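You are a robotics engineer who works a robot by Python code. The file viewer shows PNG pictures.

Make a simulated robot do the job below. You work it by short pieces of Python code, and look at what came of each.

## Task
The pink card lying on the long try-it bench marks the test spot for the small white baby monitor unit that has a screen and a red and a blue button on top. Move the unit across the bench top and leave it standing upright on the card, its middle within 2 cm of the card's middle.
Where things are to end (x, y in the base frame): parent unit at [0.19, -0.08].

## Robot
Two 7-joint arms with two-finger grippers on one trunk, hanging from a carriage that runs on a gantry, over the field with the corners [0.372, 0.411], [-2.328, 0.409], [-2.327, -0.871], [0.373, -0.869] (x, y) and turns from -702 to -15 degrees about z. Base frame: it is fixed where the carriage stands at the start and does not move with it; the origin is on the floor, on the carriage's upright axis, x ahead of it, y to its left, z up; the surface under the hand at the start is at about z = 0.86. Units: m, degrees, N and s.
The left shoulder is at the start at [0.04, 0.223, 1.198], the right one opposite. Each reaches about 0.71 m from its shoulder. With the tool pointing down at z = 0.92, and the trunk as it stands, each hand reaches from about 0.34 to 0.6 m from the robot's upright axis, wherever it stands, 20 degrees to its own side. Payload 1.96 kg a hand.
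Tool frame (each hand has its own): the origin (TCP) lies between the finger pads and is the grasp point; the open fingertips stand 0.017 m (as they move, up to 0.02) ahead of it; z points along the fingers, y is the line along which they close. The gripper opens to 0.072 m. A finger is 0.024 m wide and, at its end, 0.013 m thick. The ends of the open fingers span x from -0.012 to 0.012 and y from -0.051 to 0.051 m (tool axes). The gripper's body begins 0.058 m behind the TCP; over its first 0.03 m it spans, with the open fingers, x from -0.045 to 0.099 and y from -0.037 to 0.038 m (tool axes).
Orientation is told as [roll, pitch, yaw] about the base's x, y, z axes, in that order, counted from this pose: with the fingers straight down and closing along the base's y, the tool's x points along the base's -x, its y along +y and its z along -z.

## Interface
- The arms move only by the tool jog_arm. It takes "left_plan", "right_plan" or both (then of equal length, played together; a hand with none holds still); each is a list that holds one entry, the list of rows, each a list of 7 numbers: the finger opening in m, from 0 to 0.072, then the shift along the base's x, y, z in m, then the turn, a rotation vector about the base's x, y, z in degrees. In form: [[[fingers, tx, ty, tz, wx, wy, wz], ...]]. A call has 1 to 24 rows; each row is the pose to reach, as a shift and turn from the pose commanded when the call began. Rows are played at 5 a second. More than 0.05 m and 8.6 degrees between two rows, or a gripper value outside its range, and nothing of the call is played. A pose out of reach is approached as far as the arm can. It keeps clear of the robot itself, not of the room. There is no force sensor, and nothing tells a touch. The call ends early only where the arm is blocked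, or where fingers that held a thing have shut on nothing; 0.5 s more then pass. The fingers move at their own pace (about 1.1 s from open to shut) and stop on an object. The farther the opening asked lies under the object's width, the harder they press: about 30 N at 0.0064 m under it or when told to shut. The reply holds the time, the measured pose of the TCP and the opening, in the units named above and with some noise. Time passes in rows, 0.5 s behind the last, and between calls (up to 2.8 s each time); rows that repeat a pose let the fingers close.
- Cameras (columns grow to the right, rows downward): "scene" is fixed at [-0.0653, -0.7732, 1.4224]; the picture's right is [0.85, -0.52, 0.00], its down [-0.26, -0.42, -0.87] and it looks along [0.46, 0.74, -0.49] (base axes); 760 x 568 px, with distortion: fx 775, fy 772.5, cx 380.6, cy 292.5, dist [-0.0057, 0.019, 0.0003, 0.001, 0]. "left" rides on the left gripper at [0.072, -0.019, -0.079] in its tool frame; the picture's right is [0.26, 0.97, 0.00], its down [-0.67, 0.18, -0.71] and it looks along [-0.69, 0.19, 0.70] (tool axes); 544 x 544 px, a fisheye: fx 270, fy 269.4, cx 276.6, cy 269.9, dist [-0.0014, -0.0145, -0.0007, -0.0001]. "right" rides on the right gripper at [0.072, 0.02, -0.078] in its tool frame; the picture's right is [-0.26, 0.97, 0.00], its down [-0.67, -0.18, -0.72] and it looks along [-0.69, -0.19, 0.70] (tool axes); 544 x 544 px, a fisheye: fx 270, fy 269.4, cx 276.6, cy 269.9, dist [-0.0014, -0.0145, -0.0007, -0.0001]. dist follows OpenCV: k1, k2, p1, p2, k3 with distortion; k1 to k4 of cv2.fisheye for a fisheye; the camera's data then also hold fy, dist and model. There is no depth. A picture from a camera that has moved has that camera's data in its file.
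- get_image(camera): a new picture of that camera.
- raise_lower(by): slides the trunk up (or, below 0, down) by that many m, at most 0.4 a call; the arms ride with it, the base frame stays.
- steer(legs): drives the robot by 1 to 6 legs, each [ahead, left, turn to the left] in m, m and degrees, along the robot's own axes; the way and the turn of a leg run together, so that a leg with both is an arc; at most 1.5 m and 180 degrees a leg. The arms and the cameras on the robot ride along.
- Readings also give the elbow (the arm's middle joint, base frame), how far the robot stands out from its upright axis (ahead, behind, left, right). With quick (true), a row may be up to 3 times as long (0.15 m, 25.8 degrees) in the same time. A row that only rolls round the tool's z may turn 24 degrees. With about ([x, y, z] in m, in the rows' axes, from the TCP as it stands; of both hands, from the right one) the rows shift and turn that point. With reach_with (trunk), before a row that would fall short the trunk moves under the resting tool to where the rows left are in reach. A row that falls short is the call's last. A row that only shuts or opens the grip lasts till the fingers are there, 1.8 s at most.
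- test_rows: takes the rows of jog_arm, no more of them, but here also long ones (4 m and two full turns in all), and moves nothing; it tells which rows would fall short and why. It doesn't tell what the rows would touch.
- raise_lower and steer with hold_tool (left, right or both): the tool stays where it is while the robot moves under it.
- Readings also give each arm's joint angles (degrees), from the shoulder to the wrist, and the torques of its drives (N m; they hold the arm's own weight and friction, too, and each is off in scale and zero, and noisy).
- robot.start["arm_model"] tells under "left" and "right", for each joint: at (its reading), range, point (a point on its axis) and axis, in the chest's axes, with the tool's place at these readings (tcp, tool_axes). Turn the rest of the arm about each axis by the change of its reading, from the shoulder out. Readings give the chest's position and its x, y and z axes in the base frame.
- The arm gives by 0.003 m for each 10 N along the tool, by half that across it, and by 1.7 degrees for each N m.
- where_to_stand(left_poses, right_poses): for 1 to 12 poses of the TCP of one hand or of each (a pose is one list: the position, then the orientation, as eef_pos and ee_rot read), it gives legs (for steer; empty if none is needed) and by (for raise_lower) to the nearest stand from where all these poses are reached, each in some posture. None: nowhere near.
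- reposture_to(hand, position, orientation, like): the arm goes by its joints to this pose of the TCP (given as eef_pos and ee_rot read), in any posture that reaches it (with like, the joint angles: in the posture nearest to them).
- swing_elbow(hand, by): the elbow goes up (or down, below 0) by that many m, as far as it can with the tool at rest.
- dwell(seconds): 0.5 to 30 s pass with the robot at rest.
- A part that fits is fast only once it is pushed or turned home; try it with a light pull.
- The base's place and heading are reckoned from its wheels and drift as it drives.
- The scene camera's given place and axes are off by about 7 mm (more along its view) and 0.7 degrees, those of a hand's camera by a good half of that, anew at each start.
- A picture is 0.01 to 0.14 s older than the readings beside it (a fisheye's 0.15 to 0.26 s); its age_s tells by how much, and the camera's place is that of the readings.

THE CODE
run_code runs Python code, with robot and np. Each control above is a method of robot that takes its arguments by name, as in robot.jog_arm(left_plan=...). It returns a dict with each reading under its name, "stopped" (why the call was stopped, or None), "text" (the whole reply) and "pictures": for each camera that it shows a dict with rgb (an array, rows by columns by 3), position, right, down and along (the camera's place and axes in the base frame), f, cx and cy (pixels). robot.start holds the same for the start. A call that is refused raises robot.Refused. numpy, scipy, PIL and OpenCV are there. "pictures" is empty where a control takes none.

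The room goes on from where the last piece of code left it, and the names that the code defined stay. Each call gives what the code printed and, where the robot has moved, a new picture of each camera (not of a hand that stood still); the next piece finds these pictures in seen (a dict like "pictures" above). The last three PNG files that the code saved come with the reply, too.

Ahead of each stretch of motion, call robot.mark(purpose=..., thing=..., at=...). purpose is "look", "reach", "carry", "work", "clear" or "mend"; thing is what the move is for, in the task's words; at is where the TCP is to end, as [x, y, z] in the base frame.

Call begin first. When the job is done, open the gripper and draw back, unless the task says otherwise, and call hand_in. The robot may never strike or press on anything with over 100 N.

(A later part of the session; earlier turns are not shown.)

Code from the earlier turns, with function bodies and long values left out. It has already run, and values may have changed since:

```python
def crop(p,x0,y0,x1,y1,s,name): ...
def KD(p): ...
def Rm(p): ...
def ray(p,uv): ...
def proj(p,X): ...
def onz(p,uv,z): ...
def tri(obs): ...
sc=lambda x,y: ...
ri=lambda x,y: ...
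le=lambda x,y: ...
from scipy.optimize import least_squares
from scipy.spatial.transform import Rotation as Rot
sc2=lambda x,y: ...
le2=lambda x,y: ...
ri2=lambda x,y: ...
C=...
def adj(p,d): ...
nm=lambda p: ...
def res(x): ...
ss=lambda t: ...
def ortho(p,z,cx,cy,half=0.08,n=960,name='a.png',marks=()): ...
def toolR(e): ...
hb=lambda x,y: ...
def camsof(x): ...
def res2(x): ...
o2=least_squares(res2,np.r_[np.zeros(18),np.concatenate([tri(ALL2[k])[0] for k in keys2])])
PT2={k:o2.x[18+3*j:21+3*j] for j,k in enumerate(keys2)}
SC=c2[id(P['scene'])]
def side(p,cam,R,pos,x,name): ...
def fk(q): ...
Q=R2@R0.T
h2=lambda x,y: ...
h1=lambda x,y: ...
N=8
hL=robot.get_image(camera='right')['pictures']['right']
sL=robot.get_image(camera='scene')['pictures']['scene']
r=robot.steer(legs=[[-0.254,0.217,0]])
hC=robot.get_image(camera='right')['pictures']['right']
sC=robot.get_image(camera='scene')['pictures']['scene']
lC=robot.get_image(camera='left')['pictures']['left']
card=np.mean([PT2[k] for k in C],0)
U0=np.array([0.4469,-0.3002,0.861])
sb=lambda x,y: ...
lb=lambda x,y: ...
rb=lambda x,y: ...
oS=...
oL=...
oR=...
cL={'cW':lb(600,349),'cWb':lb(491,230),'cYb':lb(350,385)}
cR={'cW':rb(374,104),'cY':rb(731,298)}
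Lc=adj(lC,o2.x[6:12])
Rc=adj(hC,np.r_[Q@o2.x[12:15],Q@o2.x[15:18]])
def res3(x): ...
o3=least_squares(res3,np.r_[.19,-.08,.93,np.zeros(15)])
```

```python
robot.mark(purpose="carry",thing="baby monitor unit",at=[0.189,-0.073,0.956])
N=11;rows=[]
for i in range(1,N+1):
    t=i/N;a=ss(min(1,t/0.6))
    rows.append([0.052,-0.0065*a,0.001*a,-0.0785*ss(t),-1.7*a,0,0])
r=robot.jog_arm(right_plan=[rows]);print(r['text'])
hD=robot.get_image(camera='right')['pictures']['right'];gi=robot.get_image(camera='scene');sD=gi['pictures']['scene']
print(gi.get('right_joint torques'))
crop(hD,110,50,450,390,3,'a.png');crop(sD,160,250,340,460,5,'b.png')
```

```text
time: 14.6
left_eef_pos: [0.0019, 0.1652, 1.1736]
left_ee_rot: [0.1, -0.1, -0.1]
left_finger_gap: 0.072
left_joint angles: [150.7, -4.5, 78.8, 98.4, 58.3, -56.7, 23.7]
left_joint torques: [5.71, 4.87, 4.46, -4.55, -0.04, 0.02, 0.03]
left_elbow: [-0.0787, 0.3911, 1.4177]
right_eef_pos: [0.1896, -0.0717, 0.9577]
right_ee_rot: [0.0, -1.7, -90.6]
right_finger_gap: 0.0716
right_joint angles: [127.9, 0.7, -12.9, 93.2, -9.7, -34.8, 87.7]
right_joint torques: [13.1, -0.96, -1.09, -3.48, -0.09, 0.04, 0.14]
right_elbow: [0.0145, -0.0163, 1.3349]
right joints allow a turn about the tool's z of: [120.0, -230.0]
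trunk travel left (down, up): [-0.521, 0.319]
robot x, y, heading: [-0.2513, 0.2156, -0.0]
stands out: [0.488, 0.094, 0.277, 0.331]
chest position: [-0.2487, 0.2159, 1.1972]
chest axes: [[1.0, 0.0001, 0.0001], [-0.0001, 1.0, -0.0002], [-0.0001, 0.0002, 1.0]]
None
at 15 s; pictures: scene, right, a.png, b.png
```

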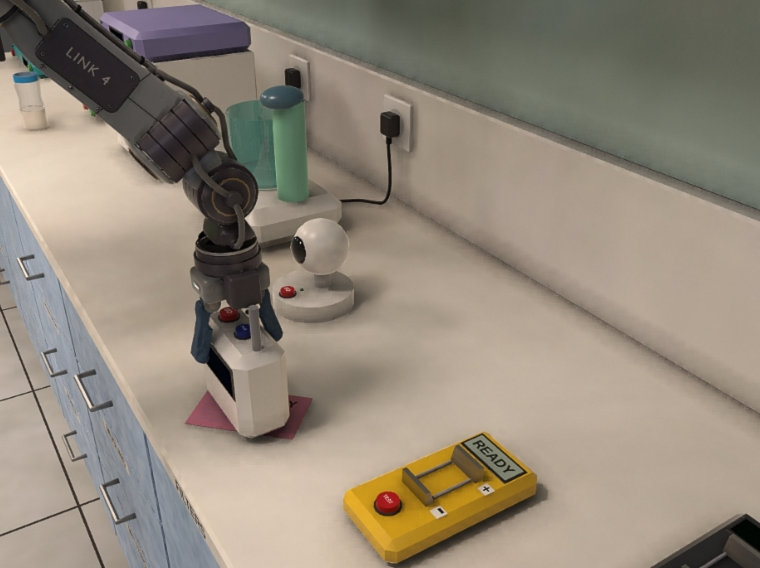

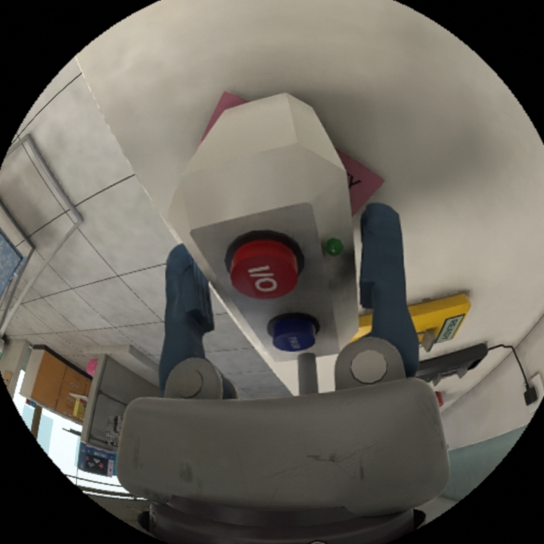

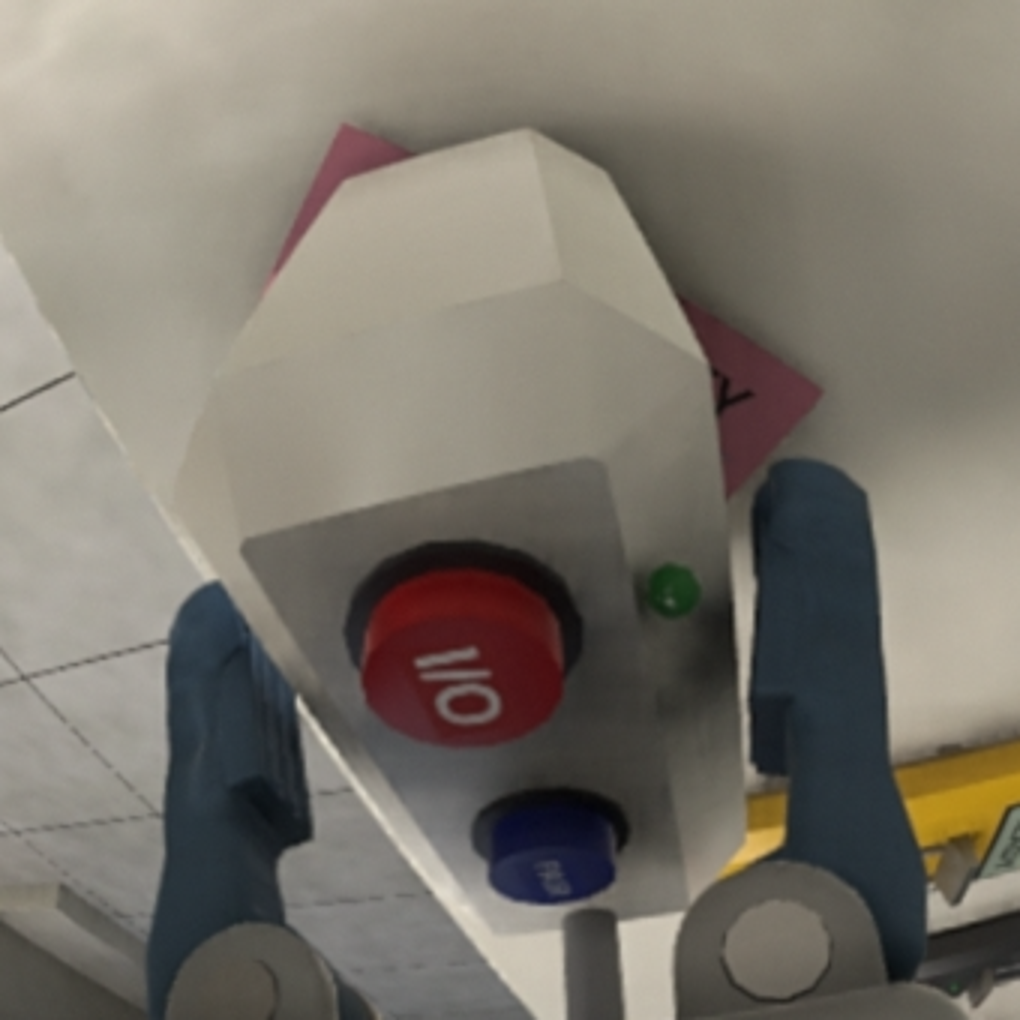

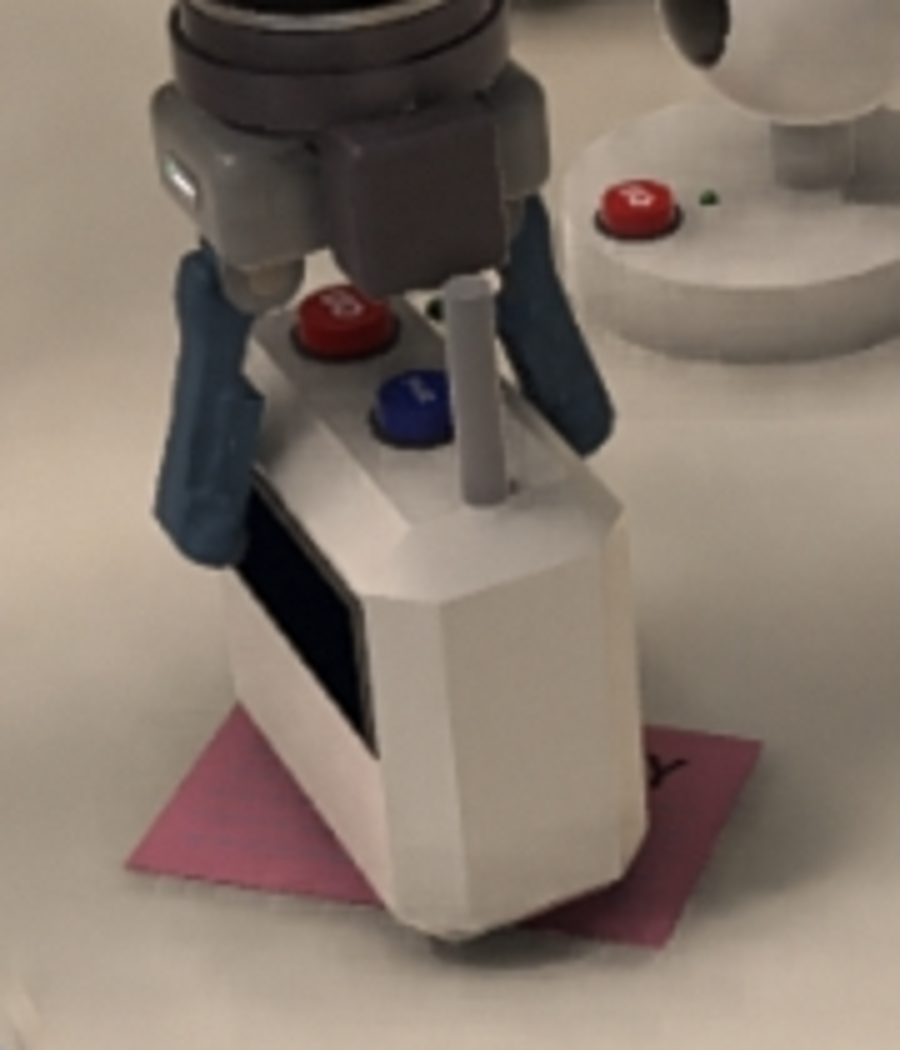

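```python
robot.mark(purpose="clear",thing="baby monitor unit",at=[0.189,-0.068,1.09])
rows=[[0.072,0,0,0,0,0,0]]+[[0.072,0,0,z,0,0,0] for z in (0.0005,0.0015,0.0035,0.007)]
r=robot.jog_arm(right_plan=[rows]);print(r['text'])
hE=robot.get_image(camera='right')['pictures']['right'];sE=robot.get_image(camera='scene')['pictures']['scene']
crop(hE,110,50,450,390,3,'a.png');crop(sE,160,250,340,460,5,'b.png')
```

```text
time: 16.1
left_eef_pos: [0.0007, 0.1657, 1.1741]
left_ee_rot: [0.1, -0.1, -0.1]
left_finger_gap: 0.072
left_joint angles: [150.7, -4.5, 78.8, 98.4, 58.4, -56.7, 23.7]
left_joint torques: [5.76, 4.89, 4.47, -4.64, -0.05, 0.02, 0.02]
left_elbow: [-0.0787, 0.3911, 1.4177]
right_eef_pos: [0.19, -0.0723, 0.962]
right_ee_rot: [0.0, -1.7, -90.6]
right_finger_gap: 0.0725
right_joint angles: [128.4, 0.8, -13.0, 93.2, -9.7, -35.3, 87.6]
right_joint torques: [15.26, -1.87, -1.57, -3.82, 0.08, -0.16, 0.15]
right_elbow: [0.012, -0.0182, 1.3391]
right joints allow a turn about the tool's z of: [120.0, -240.0]
trunk travel left (down, up): [-0.521, 0.319]
robot x, y, heading: [-0.2513, 0.2156, -0.0]
stands out: [0.489, 0.094, 0.277, 0.331]
chest position: [-0.2485, 0.2151, 1.1977]
chest axes: [[1.0, 0.0001, -0.0001], [-0.0001, 1.0, 0.0001], [0.0001, -0.0001, 1.0]]
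at 16 s; pictures: scene, right, a.png, b.png
```

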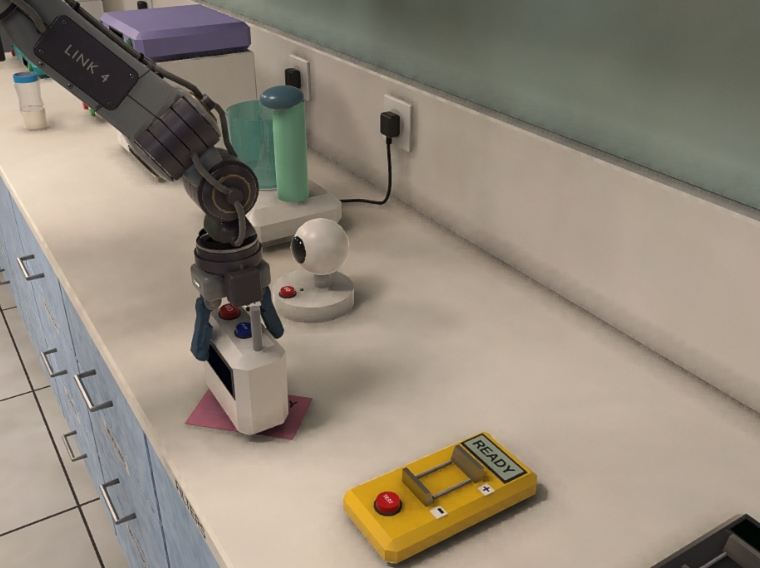

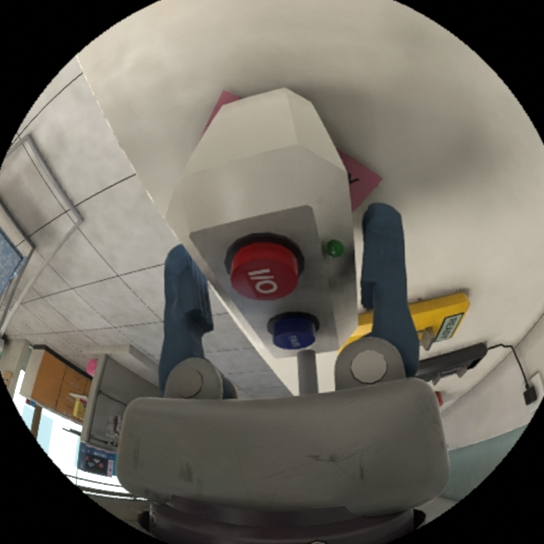

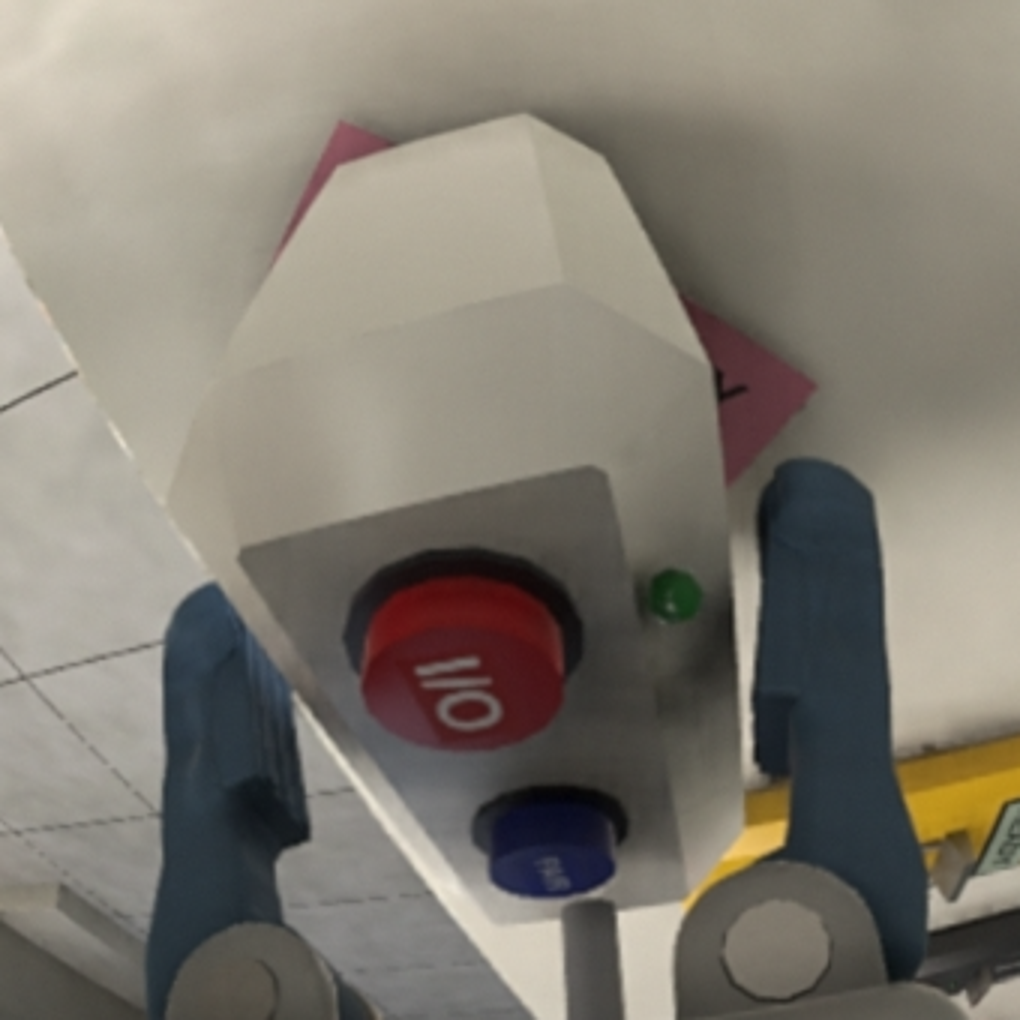

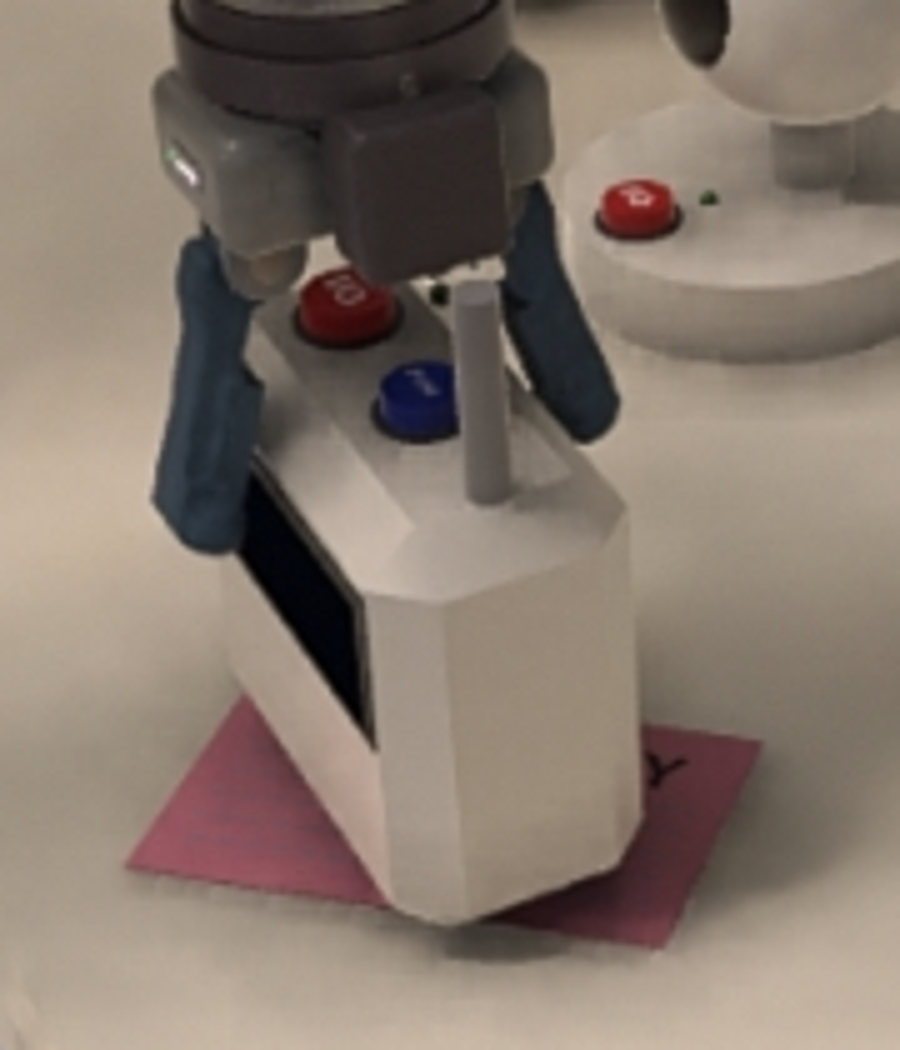

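```python
robot.mark(purpose="mend",thing="baby monitor unit",at=[0.189,-0.069,0.959])
rows=[[0.072,0,0.002,-0.003,0,0,0],[0.072,0,0.003,-0.006,0,0,0]]
for i in range(1,7): rows.append([0.072,0,0.003,-0.006,0,6.0*ss(i/6),0])
r=robot.jog_arm(right_plan=[rows],about=[0.021,0,0.012]);print(r['text'])
hF=robot.get_image(camera='right')['pictures']['right'];sF=robot.get_image(camera='scene')['pictures']['scene']
crop(hF,110,50,450,390,3,'a.png');crop(sF,160,250,340,460,5,'b.png')
```

```text
time: 18.0
left_eef_pos: [0.0011, 0.1656, 1.1741]
left_ee_rot: [0.1, -0.1, -0.1]
left_finger_gap: 0.072
left_joint angles: [150.7, -4.5, 78.8, 98.4, 58.4, -56.7, 23.7]
left_joint torques: [5.75, 4.87, 4.46, -4.66, -0.05, 0.0, 0.02]
left_elbow: [-0.0787, 0.3911, 1.4177]
right_eef_pos: [0.1884, -0.0689, 0.9596]
right_ee_rot: [-5.7, -1.9, -90.5]
right_finger_gap: 0.0722
right_joint angles: [125.5, 0.8, -12.1, 87.9, -9.2, -43.2, 88.5]
right_joint torques: [13.34, -0.88, -1.01, -3.4, 0.02, -0.43, 0.19]
right_elbow: [0.0203, -0.0153, 1.3255]
right joints allow a turn about the tool's z of: [130.0, -300.0]
trunk travel left (down, up): [-0.521, 0.319]
robot x, y, heading: [-0.2513, 0.2156, -0.0]
stands out: [0.494, 0.094, 0.277, 0.328]
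chest position: [-0.2482, 0.2149, 1.1978]
chest axes: [[1.0, 0.0001, 0.0002], [-0.0001, 1.0, -0.0001], [-0.0002, 0.0001, 1.0]]
at 18 s; pictures: scene, right, a.png, b.png
```

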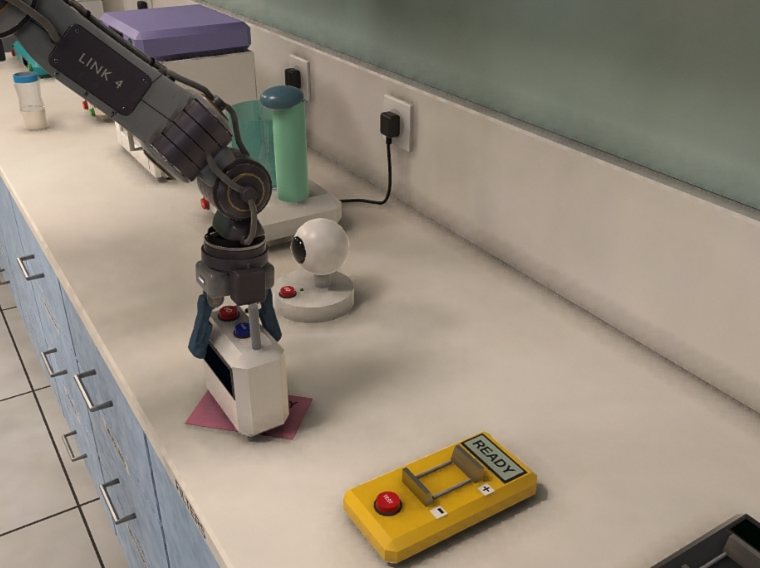

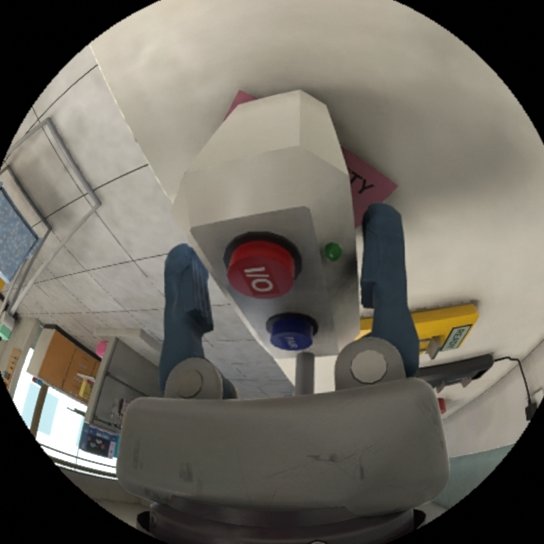

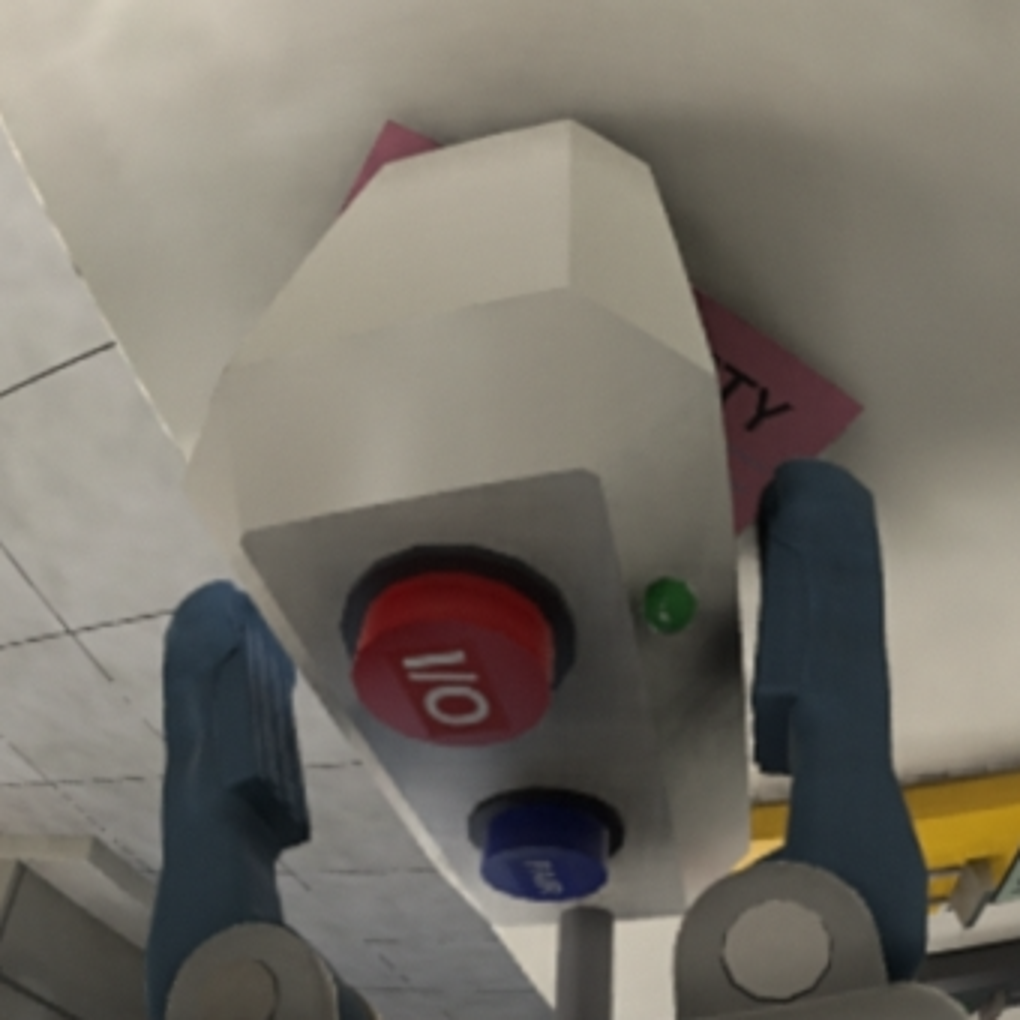

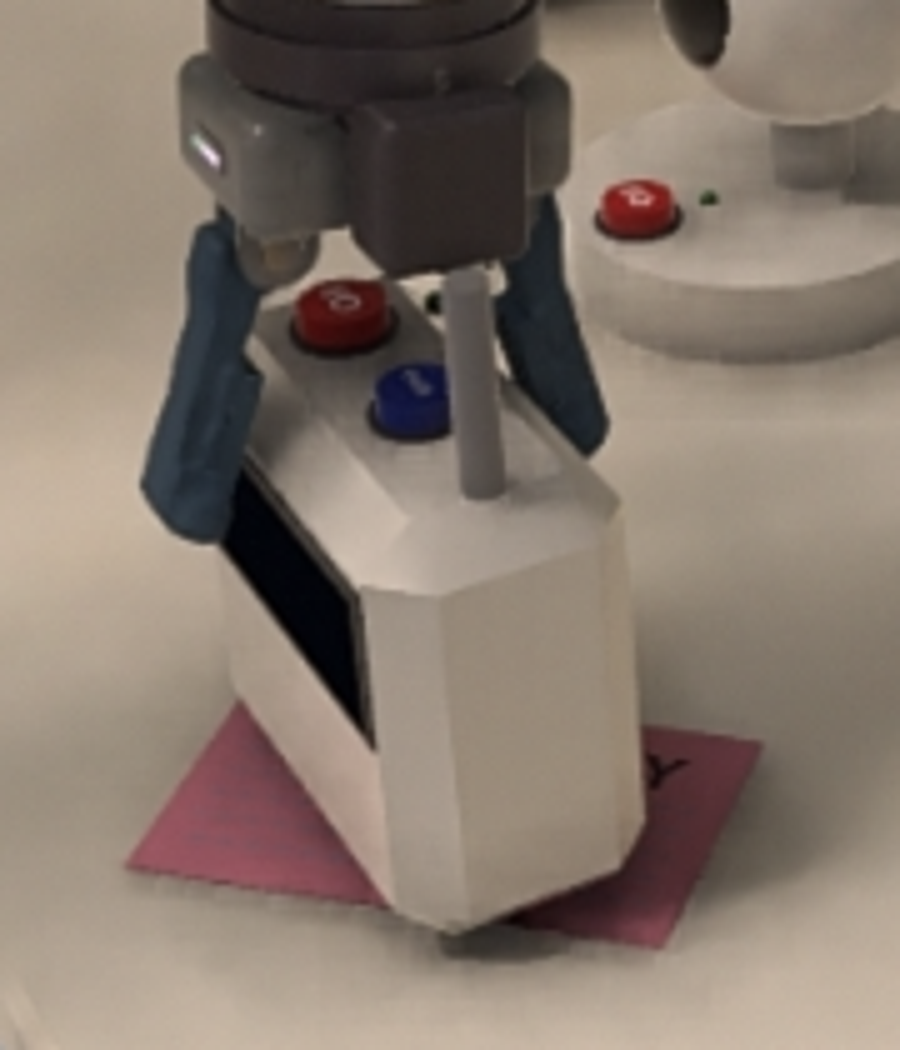

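```python
robot.mark(purpose="clear",thing="baby monitor unit",at=[0.191,-0.063,1.10])
rows=[[0.072,0.1*z,0,z,0,0,0] for z in (0.002,0.0055,0.010)]
r=robot.jog_arm(right_plan=[rows]);print(r['text'])
hF=robot.get_image(camera='right')['pictures']['right'];sF2=robot.get_image(camera='scene')['pictures']['scene']
crop(hF,110,50,450,390,3,'a.png');crop(sF2,160,250,340,460,5,'b.png')
```

```text
time: 19.3
left_eef_pos: [0.0008, 0.1657, 1.174]
left_ee_rot: [0.1, -0.1, -0.1]
left_finger_gap: 0.072
left_joint angles: [150.7, -4.5, 78.8, 98.4, 58.4, -56.7, 23.7]
left_joint torques: [5.97, 4.97, 4.45, -4.65, -0.06, 0.02, 0.02]
left_elbow: [-0.0787, 0.3911, 1.4177]
right_eef_pos: [0.1884, -0.0698, 0.969]
right_ee_rot: [-5.6, -1.9, -90.5]
right_finger_gap: 0.0722
right_joint angles: [127.1, 0.8, -12.3, 88.2, -9.3, -44.5, 88.3]
right_joint torques: [14.58, -1.68, -1.29, -3.55, 0.12, -0.3, 0.17]
right_elbow: [0.015, -0.018, 1.3315]
right joints allow a turn about the tool's z of: [130.0, -300.0]
trunk travel left (down, up): [-0.521, 0.319]
robot x, y, heading: [-0.2513, 0.2157, -0.0]
stands out: [0.494, 0.094, 0.277, 0.328]
chest position: [-0.2484, 0.215, 1.1978]
chest axes: [[1.0, 0.0001, 0.0], [-0.0001, 1.0, 0.0], [0.0, 0.0, 1.0]]
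at 19 s; pictures: scene, right, a.png, b.png
```

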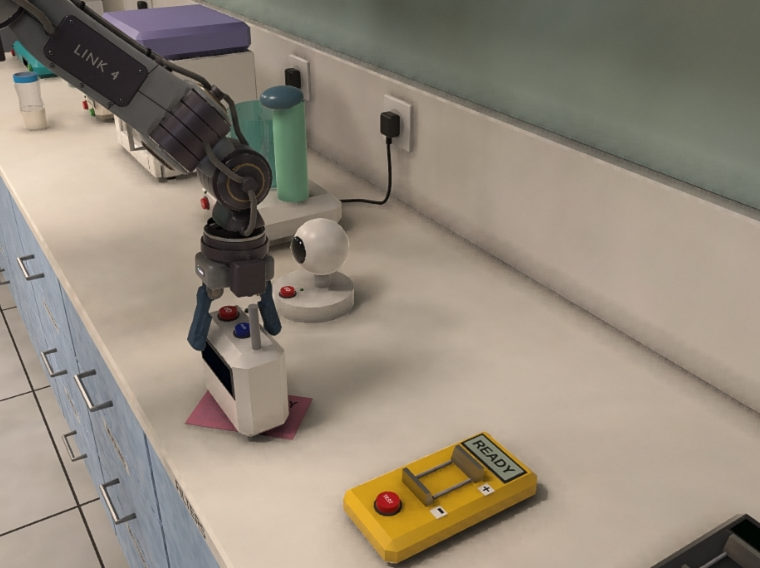

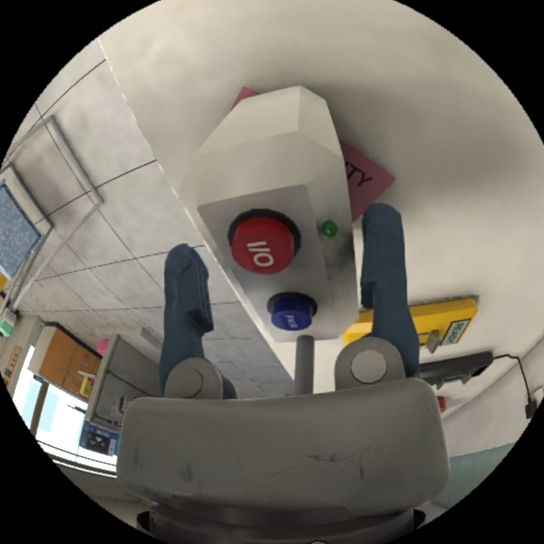

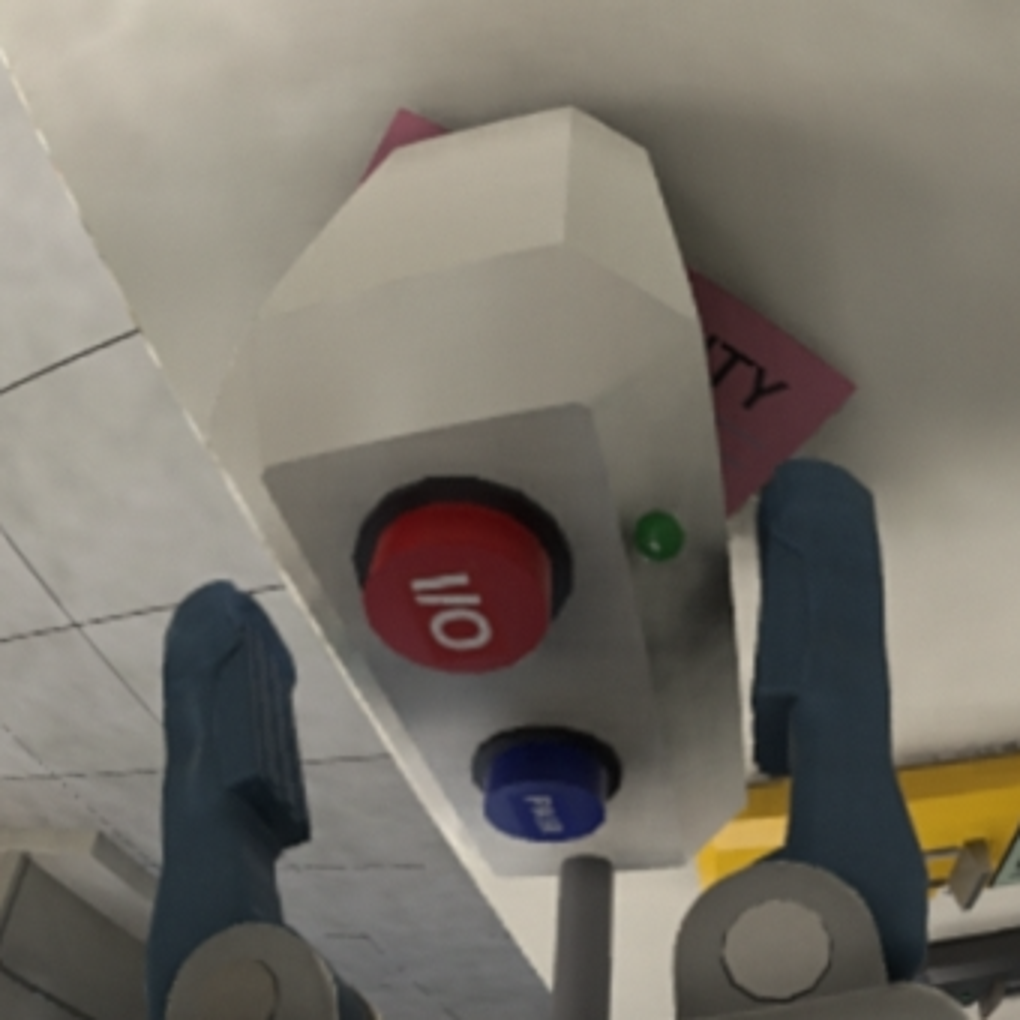

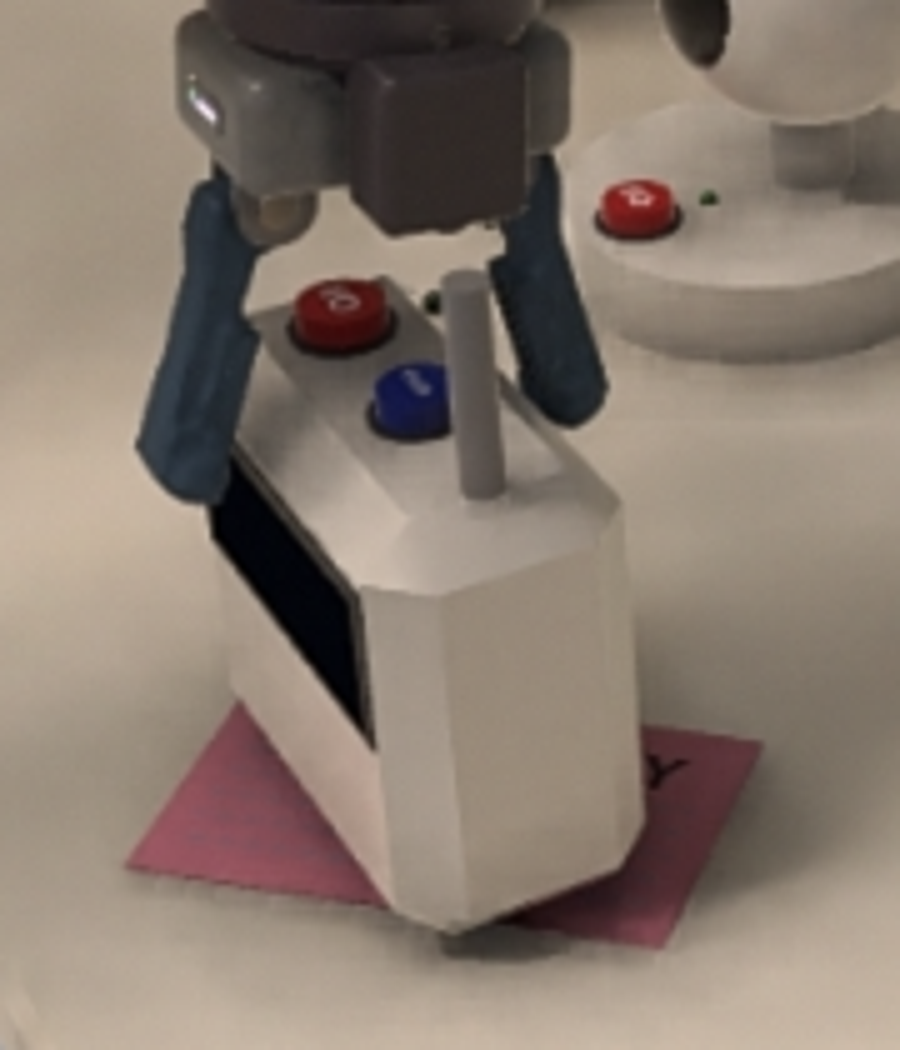

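```python
robot.mark(purpose="clear",thing="baby monitor unit",at=[0.203,-0.069,1.12])
N=9
r=robot.jog_arm(right_plan=[[[0.072,0.015*ss(i/N),0,0.15*ss(i/N),0,0,0] for i in range(1,N+1)]]);print(r['text'])
hZ=robot.get_image(camera='right')['pictures']['right'];sZ=robot.get_image(camera='scene')['pictures']['scene'];lZ=robot.get_image(camera='left')['pictures']['left']
crop(hZ,200,50,370,220,6,'a.png');crop(sZ,160,250,340,460,5,'b.png');crop(lZ,50,140,170,260,8,'c.png')
```

```text
time: 21.6
left_eef_pos: [0.0008, 0.1657, 1.174]
left_ee_rot: [0.1, -0.1, -0.1]
left_finger_gap: 0.072
left_joint angles: [150.7, -4.5, 78.8, 98.4, 58.3, -56.7, 23.7]
left_joint torques: [5.94, 4.89, 4.46, -4.73, -0.06, 0.03, 0.03]
left_elbow: [-0.0787, 0.3911, 1.4177]
right_eef_pos: [0.2029, -0.0686, 1.1197]
right_ee_rot: [-5.6, -1.9, -90.5]
right_finger_gap: 0.0722
right_joint angles: [143.5, 1.1, -11.8, 80.7, -8.7, -68.3, 88.1]
right_joint torques: [13.8, -1.44, -0.99, -5.36, 0.09, -0.3, 0.16]
right_elbow: [-0.0308, -0.0168, 1.3909]
right joints allow a turn about the tool's z of: [140.0, -310.0]
trunk travel left (down, up): [-0.521, 0.319]
robot x, y, heading: [-0.2513, 0.2156, -0.0]
stands out: [0.507, 0.094, 0.277, 0.328]
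chest position: [-0.2484, 0.2151, 1.1978]
chest axes: [[1.0, 0.0001, 0.0], [-0.0001, 1.0, 0.0], [0.0, 0.0, 1.0]]
at 22 s; pictures: scene, right, a.png, b.png, c.png
```

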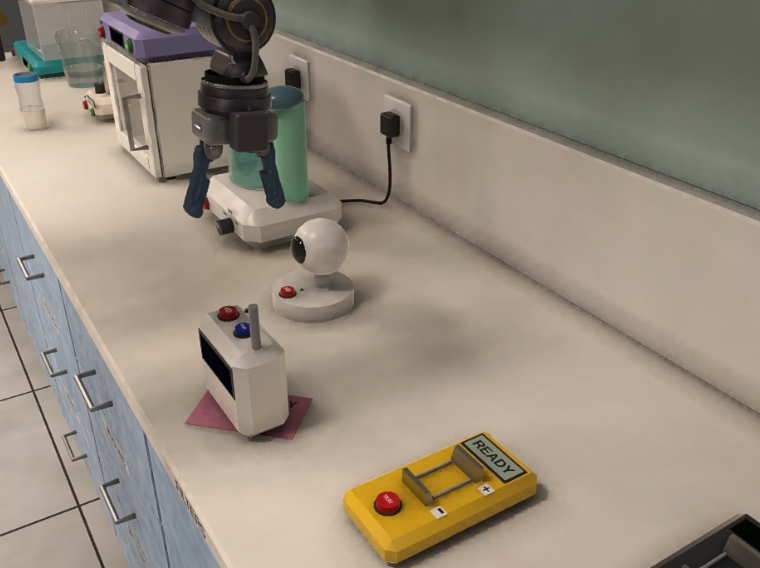

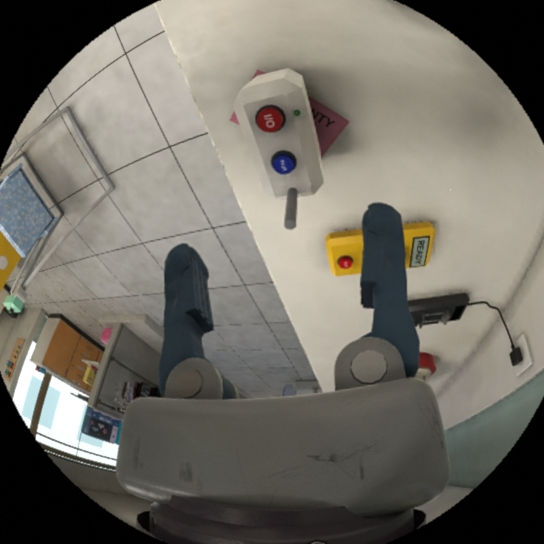

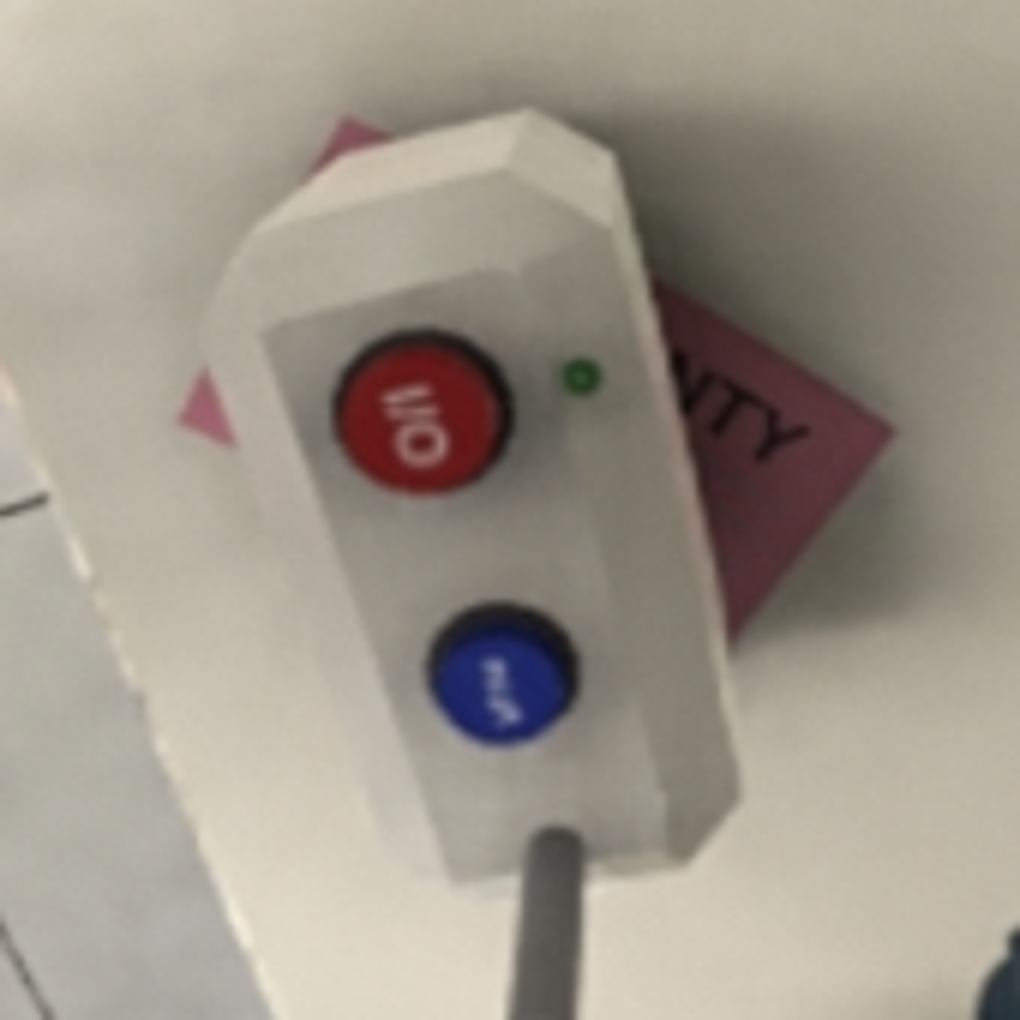

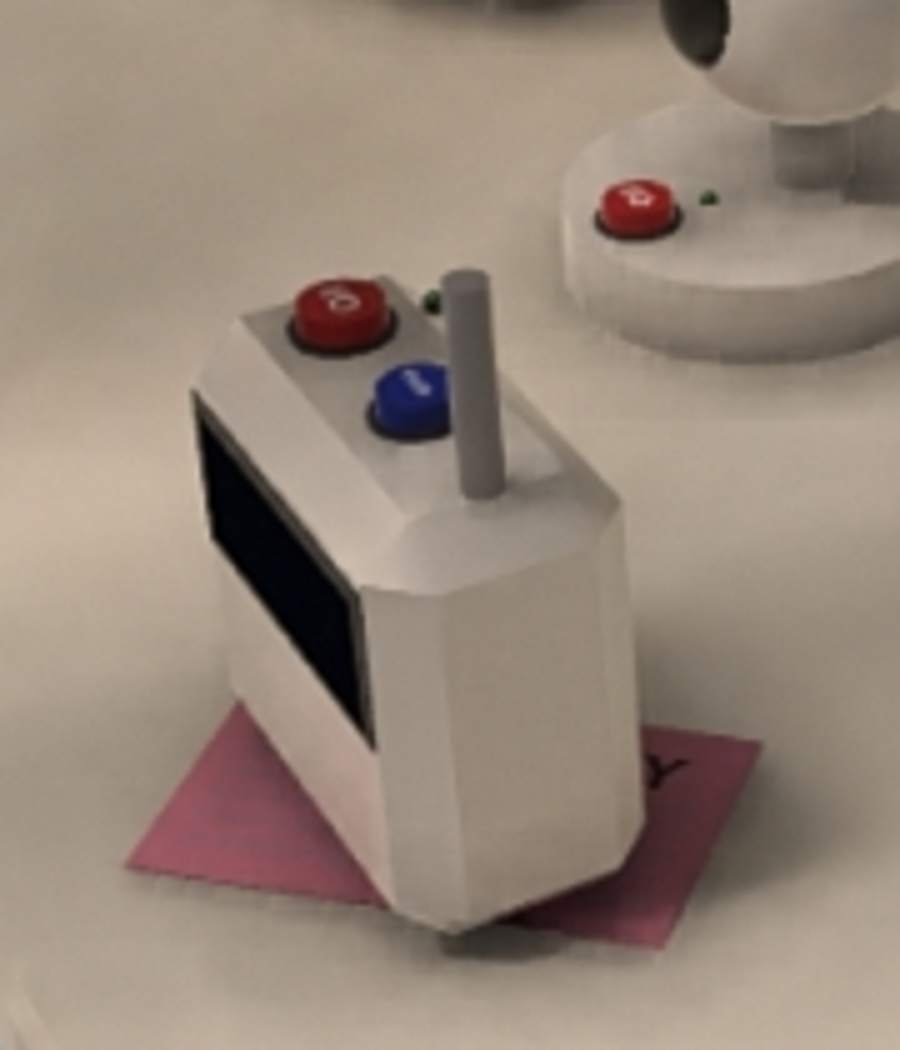

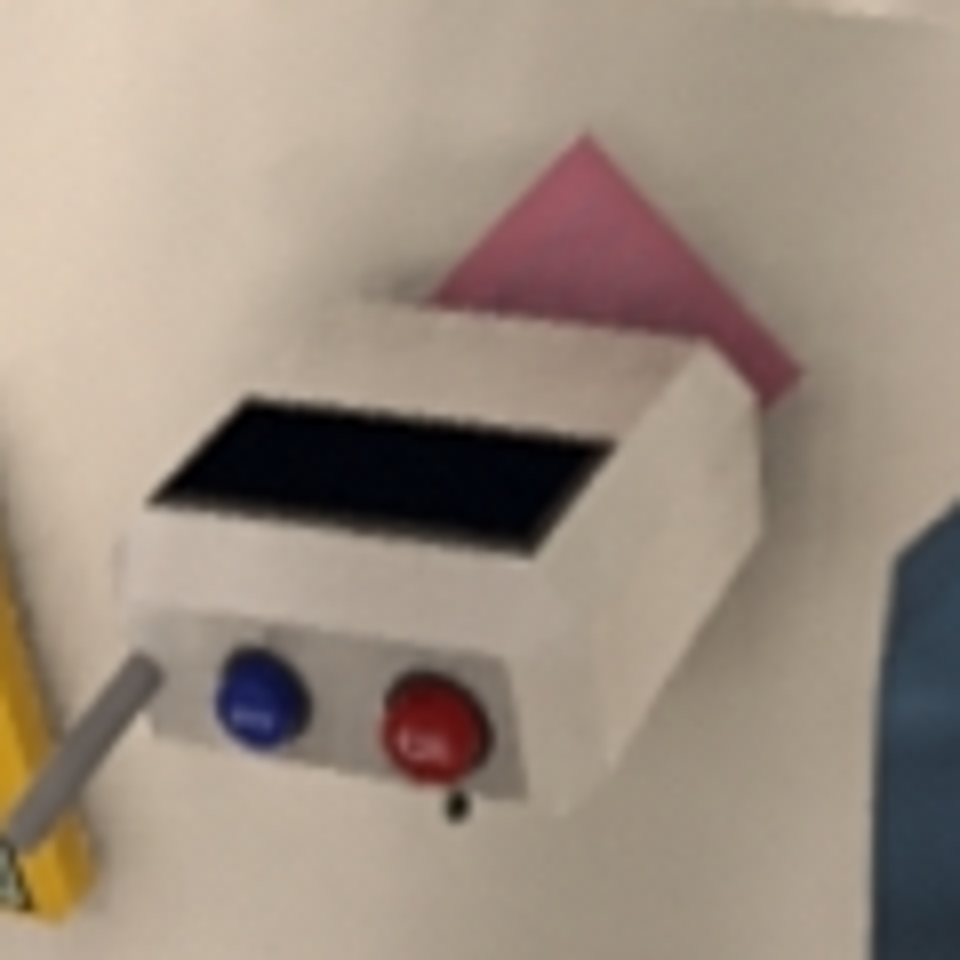

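```python
sb=lambda x,y:(160+x/5-.5,250+y/5-.5); lb=lambda x,y:(50+x/8-.5,140+y/8-.5); rb=lambda x,y:(200+x/6-.5,50+y/6-.5)
oS={'red':sb(340,297),'blue':sb(416,381),'ant_top':sb(465,280),'ant_base':sb(483,490),'top_front_-y':sb(408,520),'top_front_+y':sb(241,318),'scr_top_-y':sb(357,589),'scr_bot_-y':sb(377,752),'scr_top_+y':sb(193,388),'led':sb(433,301)}
oL={'red':lb(427,740),'blue':lb(255,711),'led':lb(457,805),'scr_top_+y':lb(533,556),'scr_bot_+y':lb(620,442),'scr_bot_-y':lb(248,396),'scr_top_-y':lb(144,503),'ant_base':lb(146,667)}
oR={'red':rb(417,422),'blue':rb(499,688),'led':rb(581,377),'ant_base':rb(554,847),'top_front_+y':rb(262,329),'top_back_+y':rb(517,264),'top_front_-y':rb(452,886)}
cL={'cW':lb(805,372),'cWb':lb(587,131)}; cR={'cW':rb(346,115),'cY':rb(898,431),'cWb':rb(177,421)}
Lc=adj(lZ,o2.x[6:12]);Rc=adj(hZ,np.r_[Q@o2.x[12:15],Q@o2.x[15:18]])
o4=least_squares(res3,np.r_[.19,-.08,.86,np.zeros(15)])
print(o4.cost,'unit',o4.x[:3],'rot',np.degrees(o4.x[3:6]),'offset from card',o4.x[:2]-card[:2])
```

```text
5.607203731678187 unit [ 0.19   -0.08    0.8651] rot [ 0.0697  0.0967 -0.0416] offset from card [-0.0013  0.0047]
at 22 s; pictures: none, as the robot has not moved
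```

Request:
hand_in()

```text
Handed in.
```

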